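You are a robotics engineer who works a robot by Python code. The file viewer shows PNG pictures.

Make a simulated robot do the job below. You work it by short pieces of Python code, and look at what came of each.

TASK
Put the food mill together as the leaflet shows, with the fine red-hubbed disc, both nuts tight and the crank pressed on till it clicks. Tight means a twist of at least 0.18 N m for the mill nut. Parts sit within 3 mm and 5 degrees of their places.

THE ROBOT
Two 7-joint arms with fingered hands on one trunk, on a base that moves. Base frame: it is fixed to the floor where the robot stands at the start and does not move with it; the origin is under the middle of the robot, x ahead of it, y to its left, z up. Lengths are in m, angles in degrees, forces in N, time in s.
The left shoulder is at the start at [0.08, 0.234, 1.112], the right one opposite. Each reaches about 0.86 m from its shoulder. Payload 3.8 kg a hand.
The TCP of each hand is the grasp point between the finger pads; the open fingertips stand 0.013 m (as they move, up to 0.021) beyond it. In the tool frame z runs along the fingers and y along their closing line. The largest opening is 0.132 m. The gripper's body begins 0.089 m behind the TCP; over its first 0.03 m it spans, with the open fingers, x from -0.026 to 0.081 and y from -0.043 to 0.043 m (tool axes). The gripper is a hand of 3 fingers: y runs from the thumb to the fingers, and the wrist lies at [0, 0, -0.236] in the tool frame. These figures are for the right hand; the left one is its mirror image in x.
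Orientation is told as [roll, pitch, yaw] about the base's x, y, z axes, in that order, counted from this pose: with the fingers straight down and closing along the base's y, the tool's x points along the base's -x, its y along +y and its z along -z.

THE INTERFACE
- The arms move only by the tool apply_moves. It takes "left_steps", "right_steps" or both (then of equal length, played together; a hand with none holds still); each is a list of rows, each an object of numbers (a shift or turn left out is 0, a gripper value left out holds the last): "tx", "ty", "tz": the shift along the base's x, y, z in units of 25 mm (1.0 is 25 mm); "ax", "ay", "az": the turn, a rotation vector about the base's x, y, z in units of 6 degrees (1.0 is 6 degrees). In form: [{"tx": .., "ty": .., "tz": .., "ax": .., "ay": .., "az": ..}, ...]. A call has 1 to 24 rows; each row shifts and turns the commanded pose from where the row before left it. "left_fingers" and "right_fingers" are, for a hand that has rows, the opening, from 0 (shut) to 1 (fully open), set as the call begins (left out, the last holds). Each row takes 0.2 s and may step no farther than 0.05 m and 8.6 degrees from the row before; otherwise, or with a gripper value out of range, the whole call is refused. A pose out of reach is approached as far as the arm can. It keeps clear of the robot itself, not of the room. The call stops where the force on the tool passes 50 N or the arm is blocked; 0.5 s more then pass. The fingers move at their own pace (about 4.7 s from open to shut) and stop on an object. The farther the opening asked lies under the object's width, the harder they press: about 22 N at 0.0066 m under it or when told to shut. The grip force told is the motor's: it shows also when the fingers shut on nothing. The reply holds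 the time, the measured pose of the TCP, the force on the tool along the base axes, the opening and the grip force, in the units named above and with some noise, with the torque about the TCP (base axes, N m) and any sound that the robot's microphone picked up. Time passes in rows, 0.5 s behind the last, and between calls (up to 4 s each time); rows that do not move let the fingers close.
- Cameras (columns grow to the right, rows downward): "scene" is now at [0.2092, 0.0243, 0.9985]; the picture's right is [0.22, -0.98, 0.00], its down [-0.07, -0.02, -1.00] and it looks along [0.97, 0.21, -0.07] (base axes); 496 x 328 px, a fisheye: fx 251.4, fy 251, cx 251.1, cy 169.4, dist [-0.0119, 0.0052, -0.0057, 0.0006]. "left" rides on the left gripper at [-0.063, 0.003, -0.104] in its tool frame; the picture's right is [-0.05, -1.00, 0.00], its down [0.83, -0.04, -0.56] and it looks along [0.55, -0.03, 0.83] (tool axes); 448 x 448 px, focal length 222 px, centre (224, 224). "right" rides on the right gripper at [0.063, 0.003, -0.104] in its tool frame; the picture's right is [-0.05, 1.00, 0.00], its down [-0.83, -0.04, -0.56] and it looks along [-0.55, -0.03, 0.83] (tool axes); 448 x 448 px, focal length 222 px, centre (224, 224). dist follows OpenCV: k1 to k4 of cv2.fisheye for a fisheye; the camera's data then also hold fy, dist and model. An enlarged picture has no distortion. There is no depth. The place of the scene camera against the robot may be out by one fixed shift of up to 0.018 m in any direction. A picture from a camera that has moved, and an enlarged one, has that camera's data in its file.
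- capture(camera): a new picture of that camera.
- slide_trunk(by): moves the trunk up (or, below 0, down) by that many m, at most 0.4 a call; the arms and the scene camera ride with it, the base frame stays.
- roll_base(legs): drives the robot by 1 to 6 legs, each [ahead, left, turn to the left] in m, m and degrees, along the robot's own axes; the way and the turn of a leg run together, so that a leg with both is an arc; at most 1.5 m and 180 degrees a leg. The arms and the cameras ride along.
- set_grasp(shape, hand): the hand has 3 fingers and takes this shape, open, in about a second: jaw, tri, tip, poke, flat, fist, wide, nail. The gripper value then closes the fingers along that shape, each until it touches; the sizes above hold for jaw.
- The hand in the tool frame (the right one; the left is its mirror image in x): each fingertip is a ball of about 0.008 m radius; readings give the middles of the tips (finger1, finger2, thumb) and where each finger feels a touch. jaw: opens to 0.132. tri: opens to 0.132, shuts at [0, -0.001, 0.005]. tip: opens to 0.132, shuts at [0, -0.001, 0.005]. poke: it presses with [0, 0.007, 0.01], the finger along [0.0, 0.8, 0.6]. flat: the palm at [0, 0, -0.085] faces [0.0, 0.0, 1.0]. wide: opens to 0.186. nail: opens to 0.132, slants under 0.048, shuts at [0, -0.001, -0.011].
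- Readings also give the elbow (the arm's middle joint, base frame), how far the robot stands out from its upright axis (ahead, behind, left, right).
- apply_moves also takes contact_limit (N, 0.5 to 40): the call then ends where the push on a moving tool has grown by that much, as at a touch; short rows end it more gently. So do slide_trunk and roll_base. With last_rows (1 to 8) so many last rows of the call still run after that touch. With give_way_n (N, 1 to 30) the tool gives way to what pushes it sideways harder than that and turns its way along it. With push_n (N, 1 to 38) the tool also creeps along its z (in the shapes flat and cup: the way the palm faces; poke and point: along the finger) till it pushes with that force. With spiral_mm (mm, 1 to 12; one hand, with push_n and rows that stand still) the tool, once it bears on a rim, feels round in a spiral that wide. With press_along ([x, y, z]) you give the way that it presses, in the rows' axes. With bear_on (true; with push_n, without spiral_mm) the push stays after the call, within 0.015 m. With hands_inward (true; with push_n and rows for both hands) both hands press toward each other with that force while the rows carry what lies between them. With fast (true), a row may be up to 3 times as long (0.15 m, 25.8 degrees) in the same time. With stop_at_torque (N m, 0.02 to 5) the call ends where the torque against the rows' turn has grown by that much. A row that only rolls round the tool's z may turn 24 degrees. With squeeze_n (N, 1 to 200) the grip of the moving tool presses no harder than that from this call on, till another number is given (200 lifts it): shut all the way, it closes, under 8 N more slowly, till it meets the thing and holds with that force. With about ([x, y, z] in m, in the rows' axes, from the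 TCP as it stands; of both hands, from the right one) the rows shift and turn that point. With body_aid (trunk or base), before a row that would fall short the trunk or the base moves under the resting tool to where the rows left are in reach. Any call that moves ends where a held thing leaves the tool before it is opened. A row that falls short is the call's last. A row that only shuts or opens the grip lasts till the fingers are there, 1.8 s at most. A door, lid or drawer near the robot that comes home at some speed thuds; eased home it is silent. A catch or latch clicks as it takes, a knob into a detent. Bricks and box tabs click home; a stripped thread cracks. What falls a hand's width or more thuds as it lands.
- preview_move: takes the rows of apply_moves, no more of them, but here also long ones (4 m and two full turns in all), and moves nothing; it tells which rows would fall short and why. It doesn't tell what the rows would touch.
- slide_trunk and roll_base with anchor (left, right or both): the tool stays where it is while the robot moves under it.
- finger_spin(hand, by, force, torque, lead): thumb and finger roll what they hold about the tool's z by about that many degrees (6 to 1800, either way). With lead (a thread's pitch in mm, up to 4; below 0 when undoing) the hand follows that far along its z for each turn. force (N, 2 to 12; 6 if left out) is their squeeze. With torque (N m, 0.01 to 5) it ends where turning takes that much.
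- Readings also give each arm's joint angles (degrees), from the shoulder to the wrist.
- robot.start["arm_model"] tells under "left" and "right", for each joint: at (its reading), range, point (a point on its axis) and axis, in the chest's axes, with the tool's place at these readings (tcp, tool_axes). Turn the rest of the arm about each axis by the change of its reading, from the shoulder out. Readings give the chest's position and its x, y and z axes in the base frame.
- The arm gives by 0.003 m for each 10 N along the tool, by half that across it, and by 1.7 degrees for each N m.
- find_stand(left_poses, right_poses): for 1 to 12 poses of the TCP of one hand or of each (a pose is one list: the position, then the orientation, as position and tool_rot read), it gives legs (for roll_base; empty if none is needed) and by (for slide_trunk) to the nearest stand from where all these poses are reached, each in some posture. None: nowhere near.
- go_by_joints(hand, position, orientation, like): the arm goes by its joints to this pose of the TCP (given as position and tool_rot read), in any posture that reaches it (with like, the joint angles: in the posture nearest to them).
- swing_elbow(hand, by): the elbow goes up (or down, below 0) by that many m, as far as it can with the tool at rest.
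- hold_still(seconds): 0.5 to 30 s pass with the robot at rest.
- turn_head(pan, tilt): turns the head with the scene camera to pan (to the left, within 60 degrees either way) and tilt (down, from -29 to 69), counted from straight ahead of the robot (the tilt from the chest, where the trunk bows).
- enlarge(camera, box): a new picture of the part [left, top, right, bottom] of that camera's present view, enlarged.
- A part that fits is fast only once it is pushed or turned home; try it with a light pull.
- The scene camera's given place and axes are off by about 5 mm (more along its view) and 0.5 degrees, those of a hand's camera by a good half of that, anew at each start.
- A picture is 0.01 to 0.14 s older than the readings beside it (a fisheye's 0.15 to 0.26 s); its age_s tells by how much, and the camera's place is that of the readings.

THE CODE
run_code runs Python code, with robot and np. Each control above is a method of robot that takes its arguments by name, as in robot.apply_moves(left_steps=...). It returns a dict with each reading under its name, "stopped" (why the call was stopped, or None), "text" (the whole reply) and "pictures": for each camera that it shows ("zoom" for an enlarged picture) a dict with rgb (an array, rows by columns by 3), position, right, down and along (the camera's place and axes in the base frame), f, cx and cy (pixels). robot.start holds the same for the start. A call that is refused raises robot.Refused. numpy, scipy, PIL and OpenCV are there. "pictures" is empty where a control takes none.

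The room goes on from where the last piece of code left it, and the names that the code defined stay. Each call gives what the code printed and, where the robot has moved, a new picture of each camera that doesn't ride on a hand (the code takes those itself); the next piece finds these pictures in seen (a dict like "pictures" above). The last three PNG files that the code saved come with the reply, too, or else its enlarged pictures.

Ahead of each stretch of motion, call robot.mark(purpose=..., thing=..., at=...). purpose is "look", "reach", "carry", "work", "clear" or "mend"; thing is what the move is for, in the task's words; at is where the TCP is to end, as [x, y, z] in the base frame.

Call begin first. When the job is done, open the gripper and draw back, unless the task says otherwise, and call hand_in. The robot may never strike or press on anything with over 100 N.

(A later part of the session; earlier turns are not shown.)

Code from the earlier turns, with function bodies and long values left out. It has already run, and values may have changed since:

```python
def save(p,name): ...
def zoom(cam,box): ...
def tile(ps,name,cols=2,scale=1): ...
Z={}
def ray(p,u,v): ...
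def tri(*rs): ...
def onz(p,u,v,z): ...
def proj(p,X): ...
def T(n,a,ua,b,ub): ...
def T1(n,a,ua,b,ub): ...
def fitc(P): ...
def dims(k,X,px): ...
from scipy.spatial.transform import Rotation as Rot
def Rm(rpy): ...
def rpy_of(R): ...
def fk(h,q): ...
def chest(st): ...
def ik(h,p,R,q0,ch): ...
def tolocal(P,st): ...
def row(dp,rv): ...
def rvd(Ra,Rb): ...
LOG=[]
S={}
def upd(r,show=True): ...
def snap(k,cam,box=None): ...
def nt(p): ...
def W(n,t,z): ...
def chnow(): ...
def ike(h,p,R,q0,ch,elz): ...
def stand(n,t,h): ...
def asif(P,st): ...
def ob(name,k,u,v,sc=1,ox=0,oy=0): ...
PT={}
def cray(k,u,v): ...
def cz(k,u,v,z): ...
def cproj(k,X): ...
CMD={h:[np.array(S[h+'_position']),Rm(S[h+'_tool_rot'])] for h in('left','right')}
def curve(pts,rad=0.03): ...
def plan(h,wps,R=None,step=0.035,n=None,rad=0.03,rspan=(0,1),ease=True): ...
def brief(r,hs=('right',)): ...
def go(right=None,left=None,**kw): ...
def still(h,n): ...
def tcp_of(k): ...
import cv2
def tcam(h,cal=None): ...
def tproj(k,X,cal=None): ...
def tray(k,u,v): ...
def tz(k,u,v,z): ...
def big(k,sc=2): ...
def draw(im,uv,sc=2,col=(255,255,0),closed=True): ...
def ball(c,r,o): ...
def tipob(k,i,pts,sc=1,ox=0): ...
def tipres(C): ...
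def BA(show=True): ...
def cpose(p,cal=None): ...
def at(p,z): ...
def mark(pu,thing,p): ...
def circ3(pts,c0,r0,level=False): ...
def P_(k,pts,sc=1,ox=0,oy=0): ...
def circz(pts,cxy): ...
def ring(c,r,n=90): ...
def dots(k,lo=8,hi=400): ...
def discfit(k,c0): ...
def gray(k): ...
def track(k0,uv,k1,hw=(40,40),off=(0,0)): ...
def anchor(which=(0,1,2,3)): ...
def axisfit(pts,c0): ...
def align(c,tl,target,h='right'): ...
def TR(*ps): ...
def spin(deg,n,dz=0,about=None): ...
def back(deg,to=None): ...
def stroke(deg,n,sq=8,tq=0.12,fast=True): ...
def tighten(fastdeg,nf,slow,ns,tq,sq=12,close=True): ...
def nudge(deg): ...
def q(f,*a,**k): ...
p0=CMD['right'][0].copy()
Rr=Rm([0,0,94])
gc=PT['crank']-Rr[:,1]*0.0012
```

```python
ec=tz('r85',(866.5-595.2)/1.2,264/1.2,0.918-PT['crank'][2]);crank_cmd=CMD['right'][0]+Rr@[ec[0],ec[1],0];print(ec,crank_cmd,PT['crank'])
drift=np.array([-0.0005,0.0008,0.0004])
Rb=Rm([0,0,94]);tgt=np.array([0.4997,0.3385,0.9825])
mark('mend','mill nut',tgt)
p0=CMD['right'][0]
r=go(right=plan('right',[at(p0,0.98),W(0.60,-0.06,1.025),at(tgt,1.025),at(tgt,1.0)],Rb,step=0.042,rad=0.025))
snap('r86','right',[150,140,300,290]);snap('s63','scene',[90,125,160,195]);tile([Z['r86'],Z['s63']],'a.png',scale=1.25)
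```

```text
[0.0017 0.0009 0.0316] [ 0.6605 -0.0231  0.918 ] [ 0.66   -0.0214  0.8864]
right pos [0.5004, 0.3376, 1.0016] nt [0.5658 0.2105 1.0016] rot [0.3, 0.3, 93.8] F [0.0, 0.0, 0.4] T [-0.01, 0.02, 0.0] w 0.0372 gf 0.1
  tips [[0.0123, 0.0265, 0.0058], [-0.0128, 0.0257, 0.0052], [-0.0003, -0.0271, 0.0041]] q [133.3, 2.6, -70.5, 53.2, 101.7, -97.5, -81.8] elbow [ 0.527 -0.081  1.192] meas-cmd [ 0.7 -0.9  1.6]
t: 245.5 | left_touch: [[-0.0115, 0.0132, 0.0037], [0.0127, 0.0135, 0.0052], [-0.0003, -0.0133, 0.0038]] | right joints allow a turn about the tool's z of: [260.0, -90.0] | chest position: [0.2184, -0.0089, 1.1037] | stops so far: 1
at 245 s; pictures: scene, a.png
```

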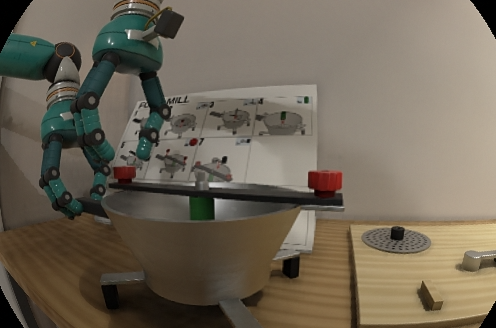

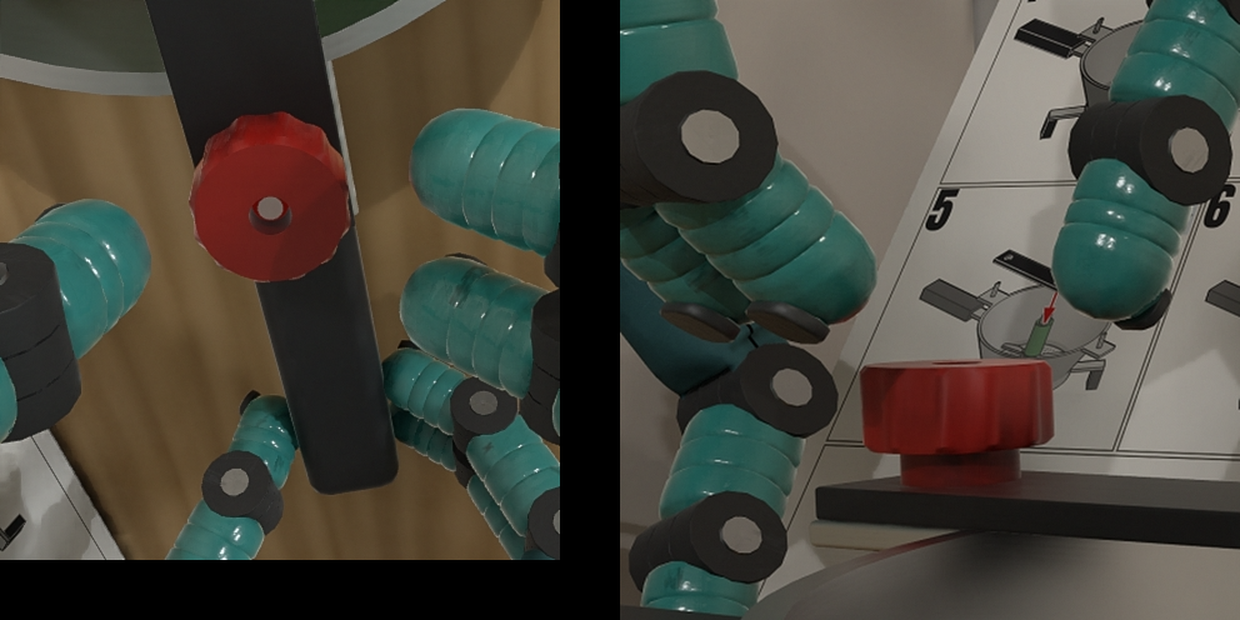

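```python
e=tz('r86',270/1.25,213/1.25,0.0195);print(e)
g=CMD['right'][0]+Rb@[e[0],e[1],0]
r=q(go,right=plan('right',[at(g,0.992),at(g,0.9815)],n=3),right_fingers=0.23)
r=q(go,right=still('right',2),right_fingers=0.0,squeeze_n=15)
snap('r87','right',[150,140,300,290]);snap('l50','left',[175,295,270,390])
mark('work','mill nut',at(g,0.9815))
r=tighten(0,0,20,14,0.25,sq=15,close=False)
snap('r88','right',[150,140,300,290]);snap('l51','left',[175,295,270,390])
tile([Z[k] for k in['r87','r88','l50','l51']],'a.png',cols=2,scale=1.4)
```

```text
[-0.0014 -0.0014  0.0195]
t 246.5 yaw 93.7 z 0.9824 F [1.0, 0.2, 0.3] T [-0.03, 0.03, 0.04] gf 0.0 L [0.9, 0.6, 0.5] None []
t 247.9 yaw 93.7 z 0.9822 F [2.0, 1.3, 0.9] T [-0.01, 0.02, 0.05] gf 14.9 L [-0.1, 0.8, 0.5] None []
right pos [0.5012, 0.3396, 0.9821] nt [0.567  0.2122 0.9821] rot [0.4, 0.2, 74.2] F [0.8, -1.4, -0.2] T [0.03, -0.03, 0.2] w 0.0165 gf 15.1
  tips [[0.0124, 0.0153, 0.0045], [-0.0119, 0.0149, 0.0064], [0.0001, -0.0177, 0.0036]] q [131.8, 2.5, -72.5, 53.9, 101.8, -95.2, -62.2] elbow [ 0.531 -0.082  1.187] meas-cmd [ 0.2 -0.4  0.6]
t: 252.6 | left_touch: [[-0.0117, 0.013, 0.0038], [0.012, 0.0131, 0.0057], [-0.0005, -0.0126, 0.0042]] | right_touch: [[0.0079, 0.0113, 0.0044], [-0.0076, 0.0101, 0.0059], [0.0006, -0.0117, 0.0044]] | right joints allow a turn about the tool's z of: [240.0, -110.0] | chest position: [0.2184, -0.009, 1.1041] | stops so far: 1
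left F [1.0, 0.5, 0.1] [0.01, -0.02, -0.02]
at 253 s; pictures: scene, a.png
```

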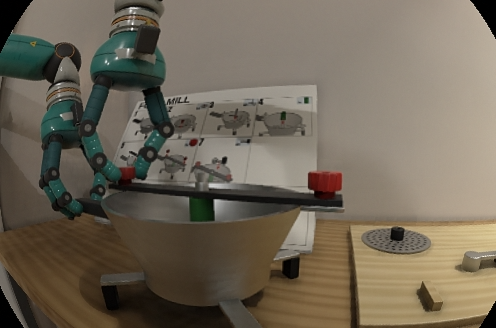

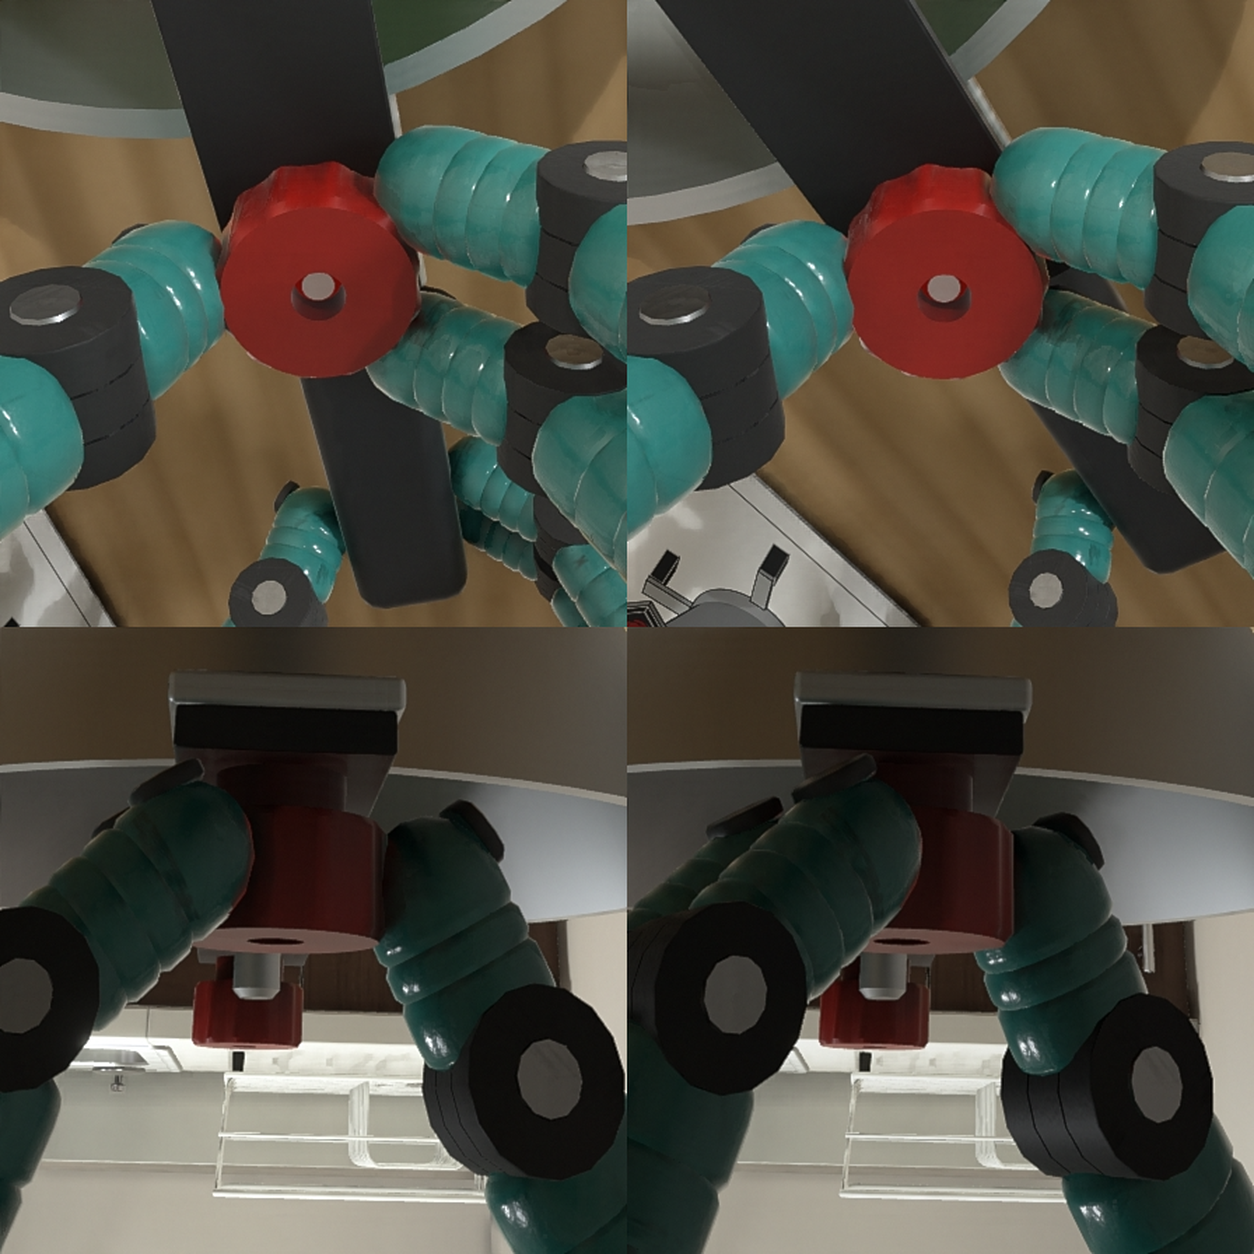

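```python
snap('s64','scene',[100,155,150,205])
r=upd(robot.hold_still(seconds=0.5),False);print([l for l in r['text'].split('\n') if 'torque' in l or 'mean' in l])
r=upd(robot.hold_still(seconds=0.5),False);print([l for l in r['text'].split('\n') if 'torque' in l or 'mean' in l])
def gam(a): return (255*(np.asarray(a)/255.)**0.55).astype(np.uint8)
tile([gam(Z[k]['rgb'])[110:340,100:420] for k in['s60','s64']]+[gam(Z[k]['rgb'])[60:290,60:380] for k in['l49','l51']],'a.png',cols=2,scale=2.4)
free=np.array([l['right_wrist_torque'] for l in LOG if l['right_finger_force']<0.5]);print('free torque',free.mean(0),free.std(0),len(free))
```

```text
['left_mean force: [0.04, 0.9, -0.38]', 'left_wrist_torque: [0.0, -0.02, 0.02]', 'right_mean force: [0.97, -2.36, -0.14]', 'right_wrist_torque: [0.01, -0.03, 0.2]']
['left_mean force: [0.16, 1.05, -0.08]', 'left_wrist_torque: [0.0, -0.01, -0.04]', 'right_mean force: [0.88, -2.48, -0.41]', 'right_wrist_torque: [0.01, -0.03, 0.22]']
free torque [ 0.0037 -0.0007 -0.0023] [0.0226 0.0207 0.0174] 43
at 254 s; pictures: scene, a.png
```

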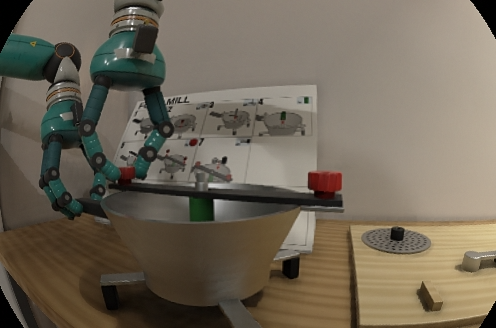

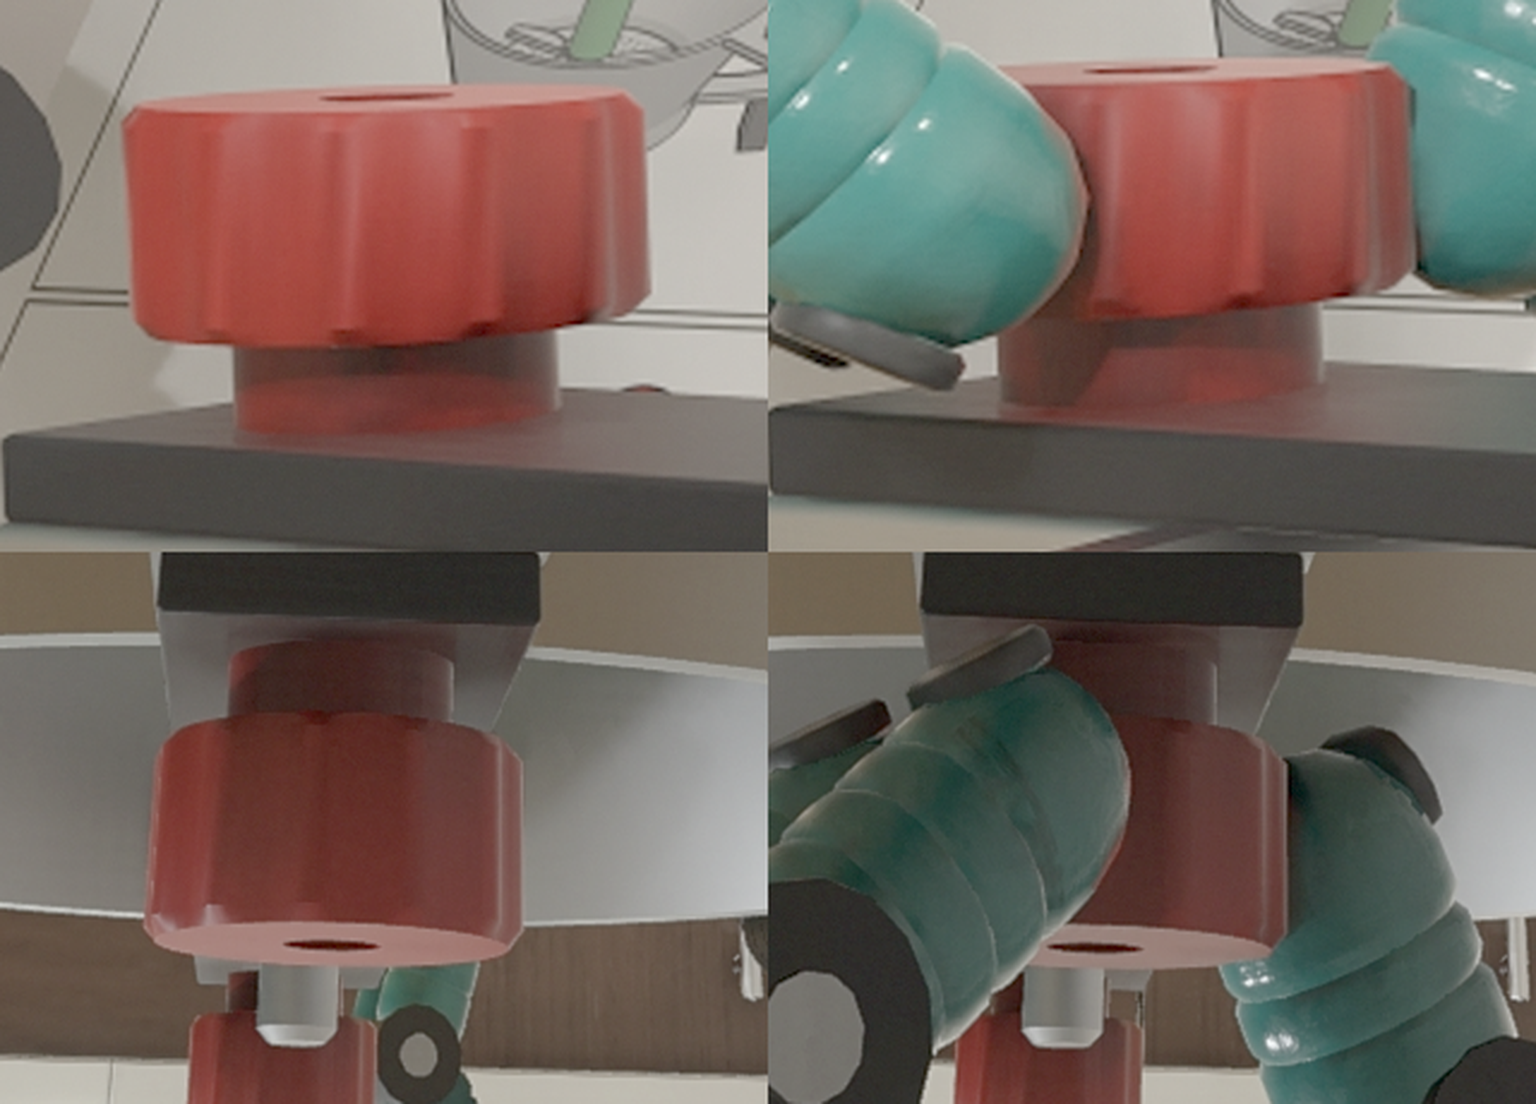

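```python
r=tighten(0,0,12,4,0.1,sq=21,close=True)
snap('s65','scene',[100,155,150,205]);snap('r89','right',[150,140,300,290])
r=upd(robot.hold_still(seconds=0.5),False);print([l for l in r['text'].split('\n') if 'torque' in l or 'mean' in l])
tile([gam(Z[k]['rgb'])[110:340,100:420] for k in['s64','s65']]+[gam(Z[k]['rgb'])[80:310,70:390] for k in['r88','r89']],'a.png',cols=2,scale=2.4)
```

```text
right pos [0.5015, 0.3396, 0.982] nt [0.5673 0.2122 0.982 ] rot [0.2, 0.0, 62.2] F [-0.6, -1.8, -0.7] T [0.0, -0.04, 0.29] w 0.0166 gf 21.7
  tips [[0.0124, 0.0153, 0.0045], [-0.0115, 0.014, 0.0054], [0.0, -0.0171, 0.0034]] q [131.7, 2.8, -72.5, 54.7, 101.5, -94.9, -49.8] elbow [ 0.532 -0.082  1.188] meas-cmd [ 0.5 -0.4  0.5]
t: 255.4 | left_touch: [[-0.0116, 0.0134, 0.0046], [0.0121, 0.0135, 0.0052], [-0.0004, -0.0131, 0.004]] | right_touch: [[0.0084, 0.0108, 0.0045], [-0.0075, 0.0104, 0.0052], [0.0011, -0.0119, 0.0043]] | right joints allow a turn about the tool's z of: [230.0, -120.0] | chest position: [0.2184, -0.0089, 1.1041] | stops so far: 1
left F [0.0, 1.6, 0.2] [0.03, -0.01, -0.05]
['left_mean force: [0.8, 1.09, -0.29]', 'left_wrist_torque: [0.0, 0.03, -0.02]', 'right_mean force: [-0.23, -1.67, 0.02]', 'right_wrist_torque: [-0.01, 0.0, 0.3]']
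at 256 s; pictures: scene, a.png
```

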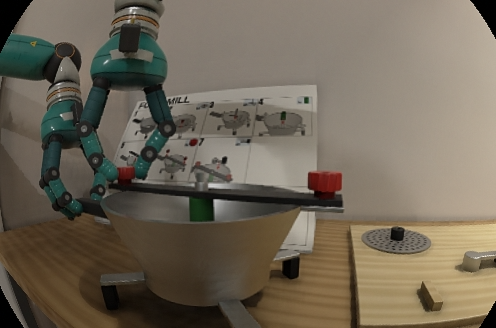

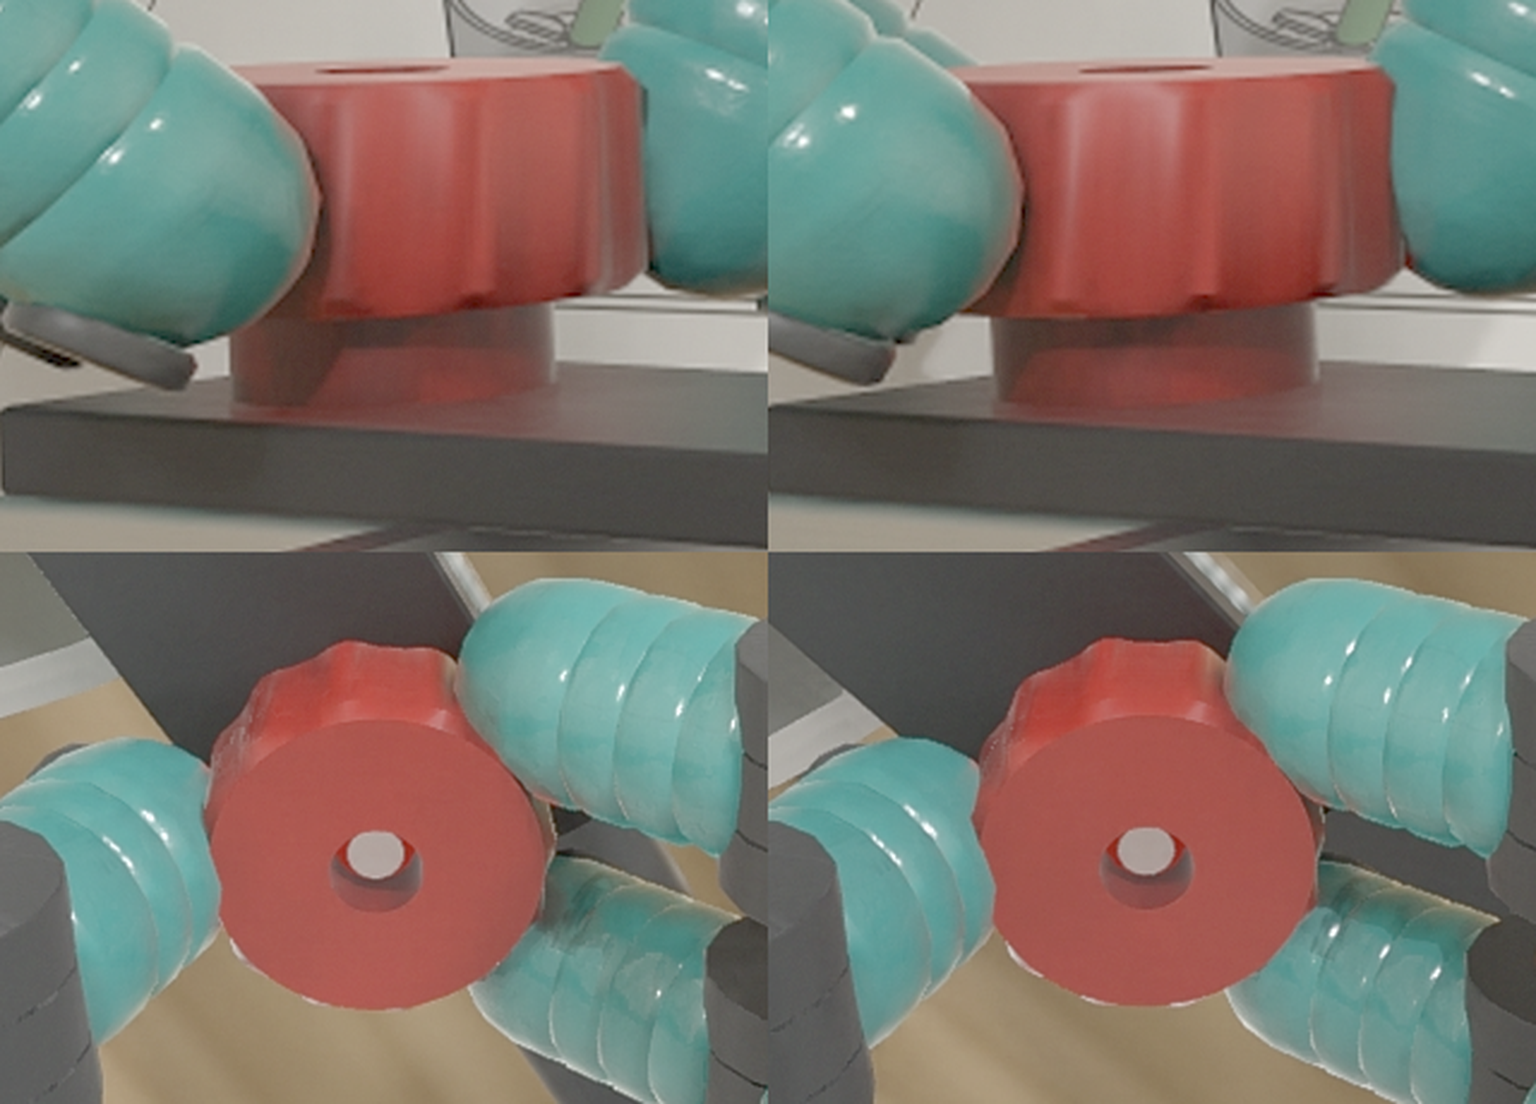

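```python
p0=CMD['right'][0].copy()
mark('clear','mill nut',at(p0,1.025))
r=q(go,right=still('right',1),right_fingers=0.26)
Rr=Rm([0,0,94]);gc=crank_cmd-Rr[:,1]*0.0012
mark('reach','crank',at(gc,0.886))
CMD['right'][1]=Rot.from_rotvec(np.radians([-0.15,0.12,0])).as_matrix()@CMD['right'][1]
r=go(right=plan('right',[at(p0,1.03),W(0.60,-0.06,1.025),at(gc,0.98),at(gc,0.905)],Rr,step=0.04,rad=0.025,rspan=(0.12,0.85)))
snap('r90','right',[150,140,300,290]);snap('s66','scene',[445,210,496,290]);tile([Z['r90'],Z['s66']],'a.png',scale=1.5)
```

```text
t 257.2 yaw 61.8 z 0.9828 F [-0.2, -0.9, 0.3] T [0.0, -0.02, 0.0] gf 0.0 L [0.7, 1.3, 0.1] None []
right pos [0.6611, -0.0228, 0.9044] nt [ 0.6372 -0.1776  0.9044] rot [0.1, 0.3, 93.7] F [-0.1, 0.1, -0.1] T [-0.03, -0.02, -0.01] w 0.0339 gf 0.0
  tips [[0.0122, 0.0251, 0.0049], [-0.0123, 0.0251, 0.0045], [0.0, -0.0262, 0.0038]] q [101.0, 69.8, -66.8, 118.6, 95.4, -90.8, -90.1] elbow [ 0.559 -0.468  1.136] meas-cmd [-0.6  0.3 -0.6]
t: 261.0 | left_touch: [[-0.0105, 0.0128, 0.0043], [0.0117, 0.0129, 0.0056], [-0.0001, -0.0129, 0.0037]] | right joints allow a turn about the tool's z of: [260.0, -80.0] | chest position: [0.2184, -0.0089, 1.1037] | stops so far: 1
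at 261 s; pictures: scene, a.png
```

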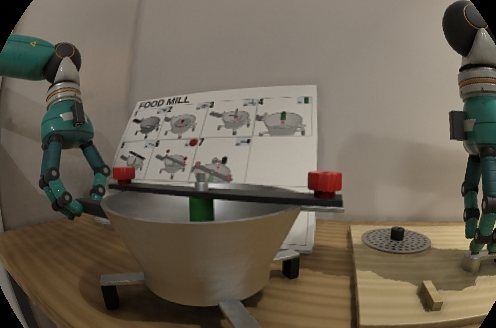

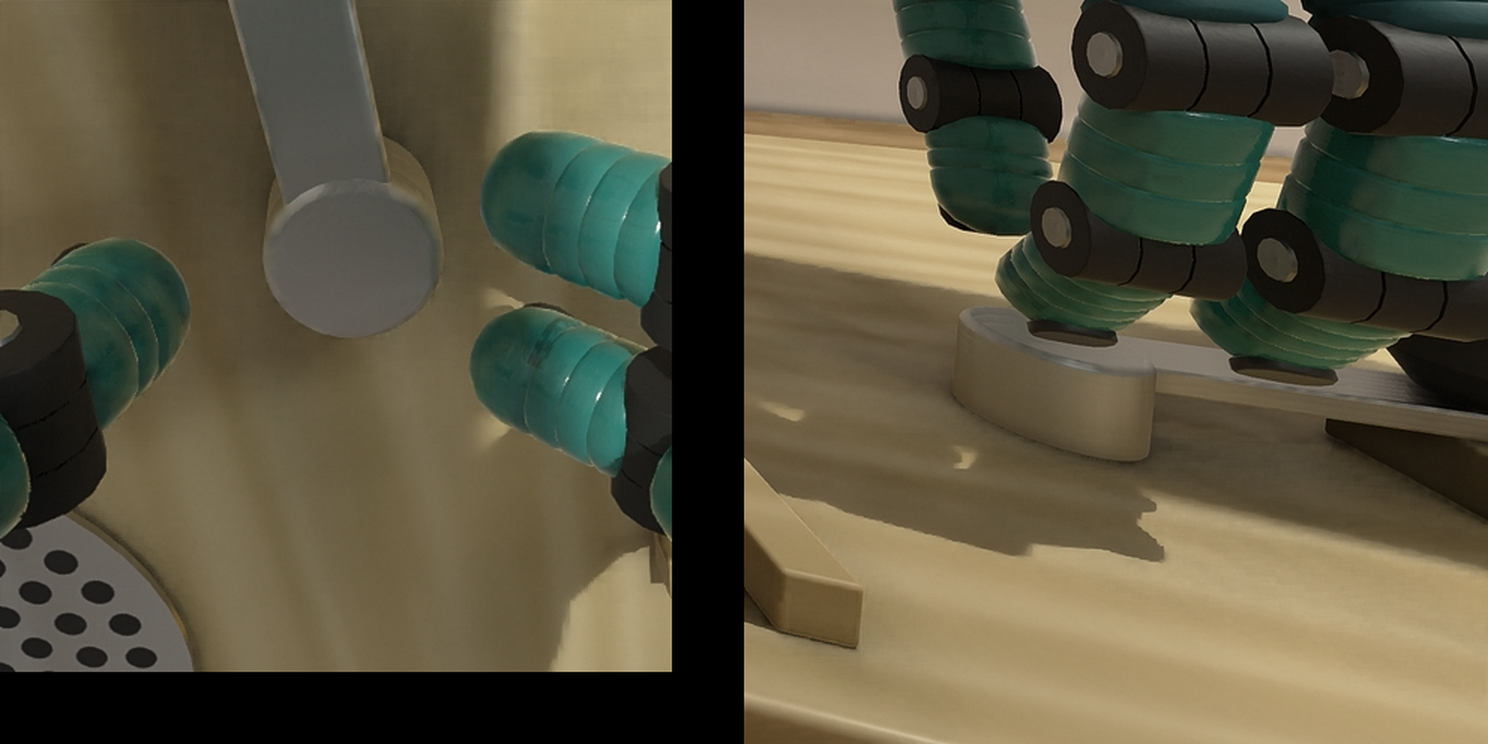

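```python
e=tz('r90',351/1.5,259/1.5,0.019);print(e)
gc=CMD['right'][0]+Rr@[e[0],e[1]-0.0012,0]
r=q(go,right=plan('right',[at(gc,0.897),at(gc,0.885)],n=3),right_fingers=0.22)
r=go(right=still('right',6),right_fingers=0.0,squeeze_n=7)
snap('r91','right',[150,140,300,290]);snap('r91f','right')
mark('carry','crank',at(PT['shaft'],0.986))
r=go(right=plan('right',[at(gc,0.903)],n=3))
snap('r92','right',[150,140,300,290]);snap('r92f','right');snap('s67','scene',[445,200,496,290])
tile([Z[k] for k in['r91','r92','s67','r91f','r92f']],'a.png',cols=3,scale=1.2)
```

```text
[-0.0018  0.0021  0.019 ]
t 262.0 yaw 93.7 z 0.885 F [0.0, -1.1, 0.3] T [0.03, 0.0, 0.01] gf 0.1 L [-0.8, 0.5, -0.1] None []
right pos [0.6605, -0.0216, 0.8849] nt [ 0.6369 -0.1763  0.8849] rot [0.1, 0.3, 93.7] F [-0.7, -0.7, -0.1] T [-0.01, -0.04, 0.01] w 0.0157 gf 7.2
  tips [[0.0116, 0.0149, 0.0064], [-0.0119, 0.0163, 0.0055], [-0.0003, -0.0168, 0.0039]] q [98.9, 68.9, -67.8, 118.9, 92.8, -89.2, -89.6] elbow [ 0.559 -0.465  1.127] meas-cmd [-0.1 -0.3 -0.1]
t: 264.1 | left_mean force: [0.25, 0.53, -0.13] | left_touch: [[-0.0108, 0.0133, 0.0042], [0.0114, 0.0128, 0.0049], [0.0001, -0.0131, 0.0049]] | right_mean force: [0.07, -0.08, 0.28] | right_touch: [[0.0085, 0.0106, 0.005], [-0.0089, 0.0096, 0.0048], [-0.0004, -0.0103, 0.0042]] | right joints allow a turn about the tool's z of: [260.0, -80.0] | chest position: [0.2183, -0.0088, 1.1037] | stops so far: 1
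right pos [0.6606, -0.021, 0.9028] nt [ 0.6371 -0.1757  0.9028] rot [0.0, 0.2, 93.7] F [0.1, 0.3, -0.4] T [-0.01, 0.0, 0.02] w 0.0156 gf 6.7
  tips [[0.0116, 0.0164, 0.0061], [-0.0119, 0.0163, 0.0055], [-0.0003, -0.0168, 0.0039]] q [100.5, 69.3, -66.5, 118.7, 95.0, -90.9, -89.6] elbow [ 0.557 -0.461  1.133] meas-cmd [-0.   0.3 -0.2]
t: 265.1 | left_touch: [[-0.0108, 0.0128, 0.0041], [0.0121, 0.0137, 0.0047], [0.0001, -0.0131, 0.0037]] | right_touch: [[0.0064, 0.0112, 0.0049], [-0.0081, 0.01, 0.005], [-0.0009, -0.0106, 0.0044]] | right joints allow a turn about the tool's z of: [260.0, -80.0] | chest position: [0.2183, -0.0088, 1.1037] | stops so far: 1
at 265 s; pictures: scene, a.png
```

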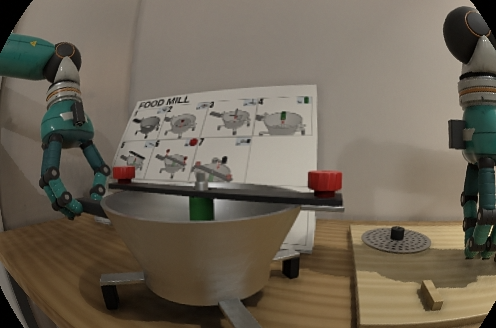

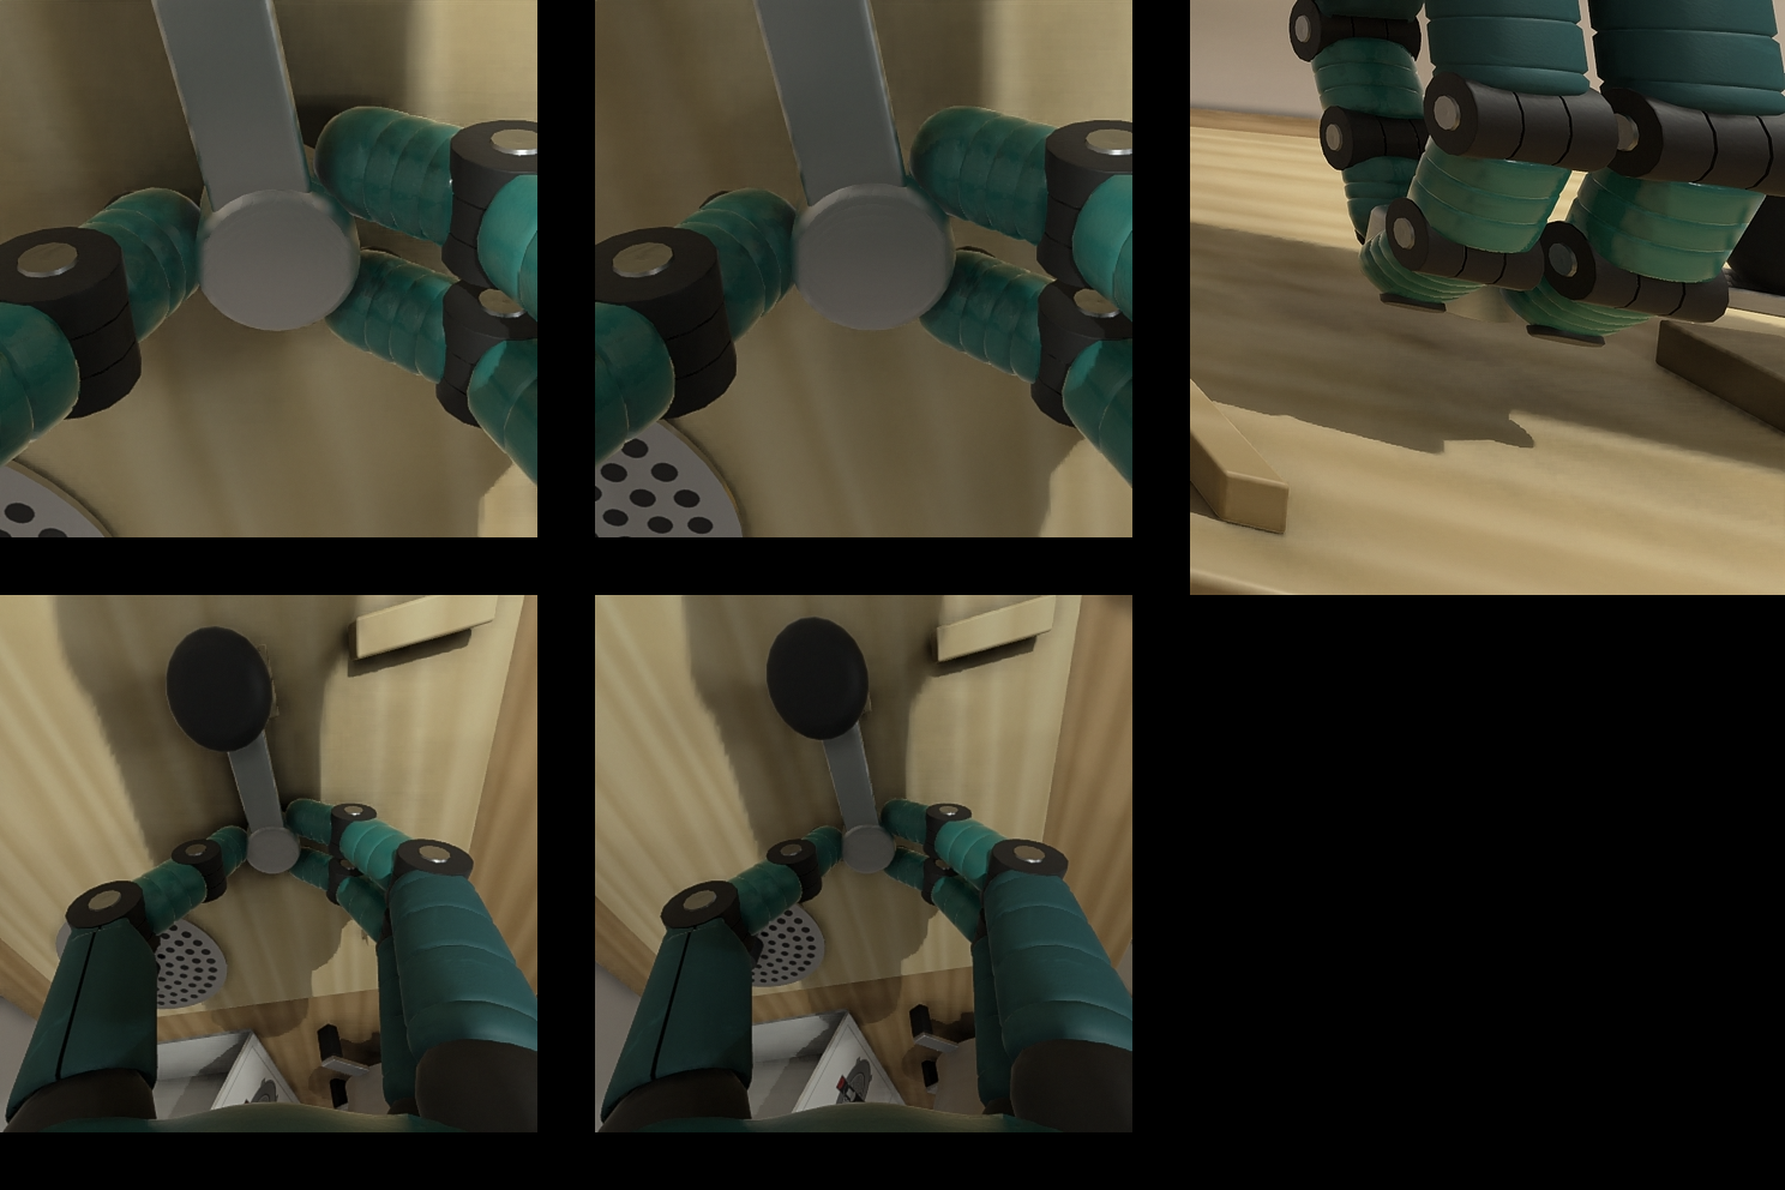

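```python
tgt=PT['shaft']-Rr@[0.0005,0.0012,0]
p0=CMD['right'][0]
r=go(right=plan('right',[at(p0,0.945),W(0.595,-0.07,1.018),at(tgt,1.018),at(tgt,1.001)],rad=0.035,n=20))
snap('r93','right',[150,140,300,290]);snap('r93f','right');snap('s68','scene',[172,105,292,200]);snap('s69','scene',[175,135,235,195]);snap('l52','left',[180,330,255,405])
tile([gam(Z[k]['rgb']) for k in['r93','r93f','s68','s69','l52']],'a.png',cols=3,scale=1.25)
```

```text
right pos [0.5265, 0.2399, 1.001] nt [0.5681 0.1094 1.001 ] rot [0.3, -0.1, 93.7] F [0.0, -0.2, -1.3] T [-0.04, 0.03, 0.04] w 0.0156 gf 6.5
  tips [[0.0116, 0.0164, 0.0061], [-0.0119, 0.0163, 0.0055], [-0.0003, -0.0168, 0.0039]] q [125.5, 22.4, -68.2, 84.9, 101.9, -97.6, -70.8] elbow [ 0.589 -0.186  1.19 ] meas-cmd [0.4 0.1 0. ]
t: 269.5 | left_touch: [[-0.0107, 0.0133, 0.0042], [0.0115, 0.0135, 0.005], [0.0003, -0.0123, 0.0042]] | right_touch: [[0.0064, 0.0109, 0.0048], [-0.0089, 0.0106, 0.0052], [0.0004, -0.0101, 0.0037]] | right joints allow a turn about the tool's z of: [270.0, -100.0] | chest position: [0.2185, -0.008, 1.1042] | stops so far: 1
at 269 s; pictures: scene, a.png
```

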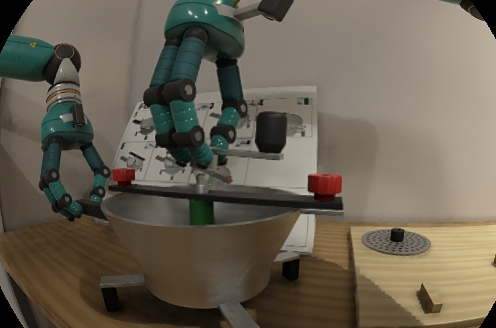

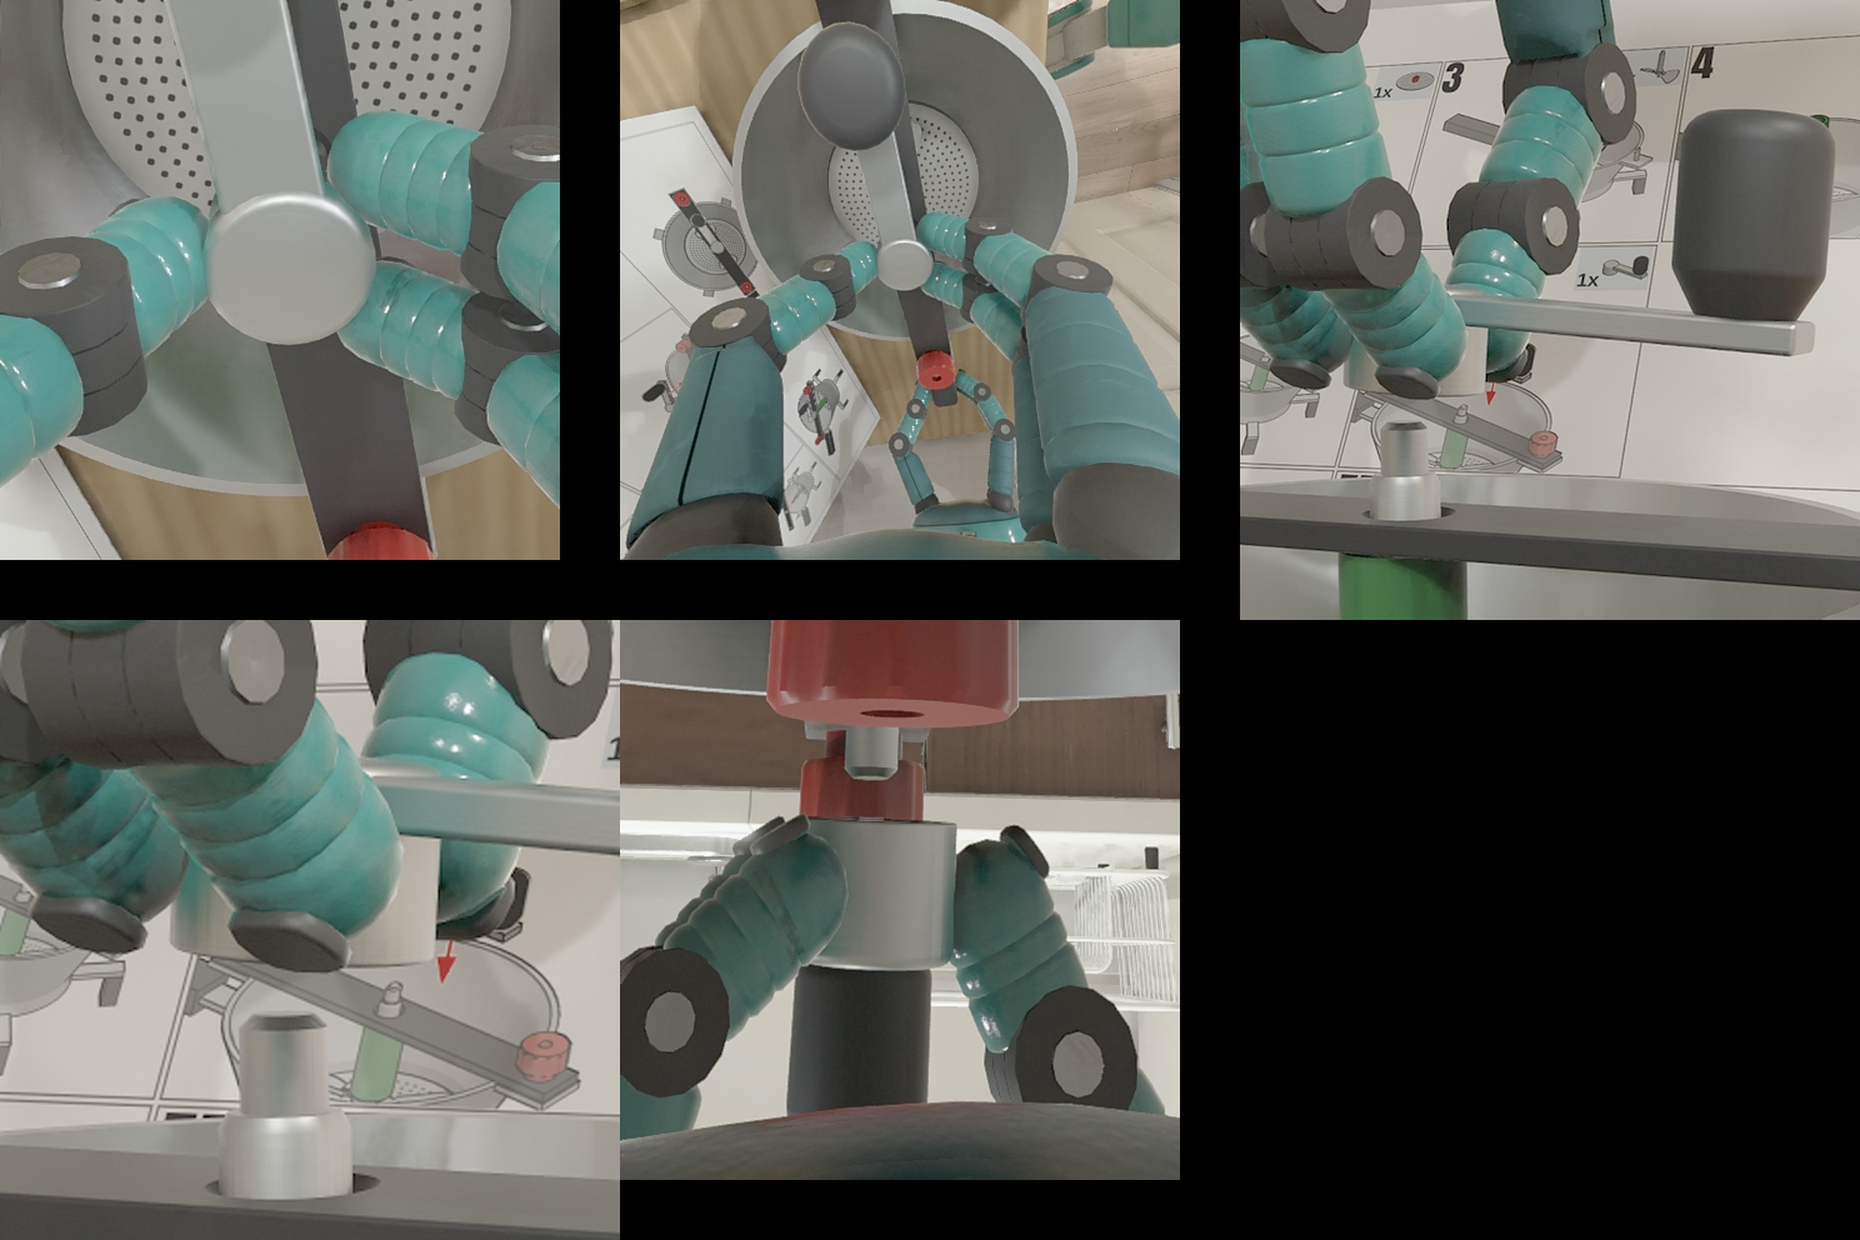

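```python
snap('s70','scene',[180,150,225,195])
def crop(k,x0,y0,x1,y1,sc): return cv2.resize(gam(Z[k]['rgb'])[y0:y1,x0:x1],None,fx=sc,fy=sc,interpolation=cv2.INTER_CUBIC)
tile([crop('l52',110,70,300,300,4),crop('s70',0,0,496,460,2)],'a.png')
```

```text
at 269 s; pictures: a.png
```

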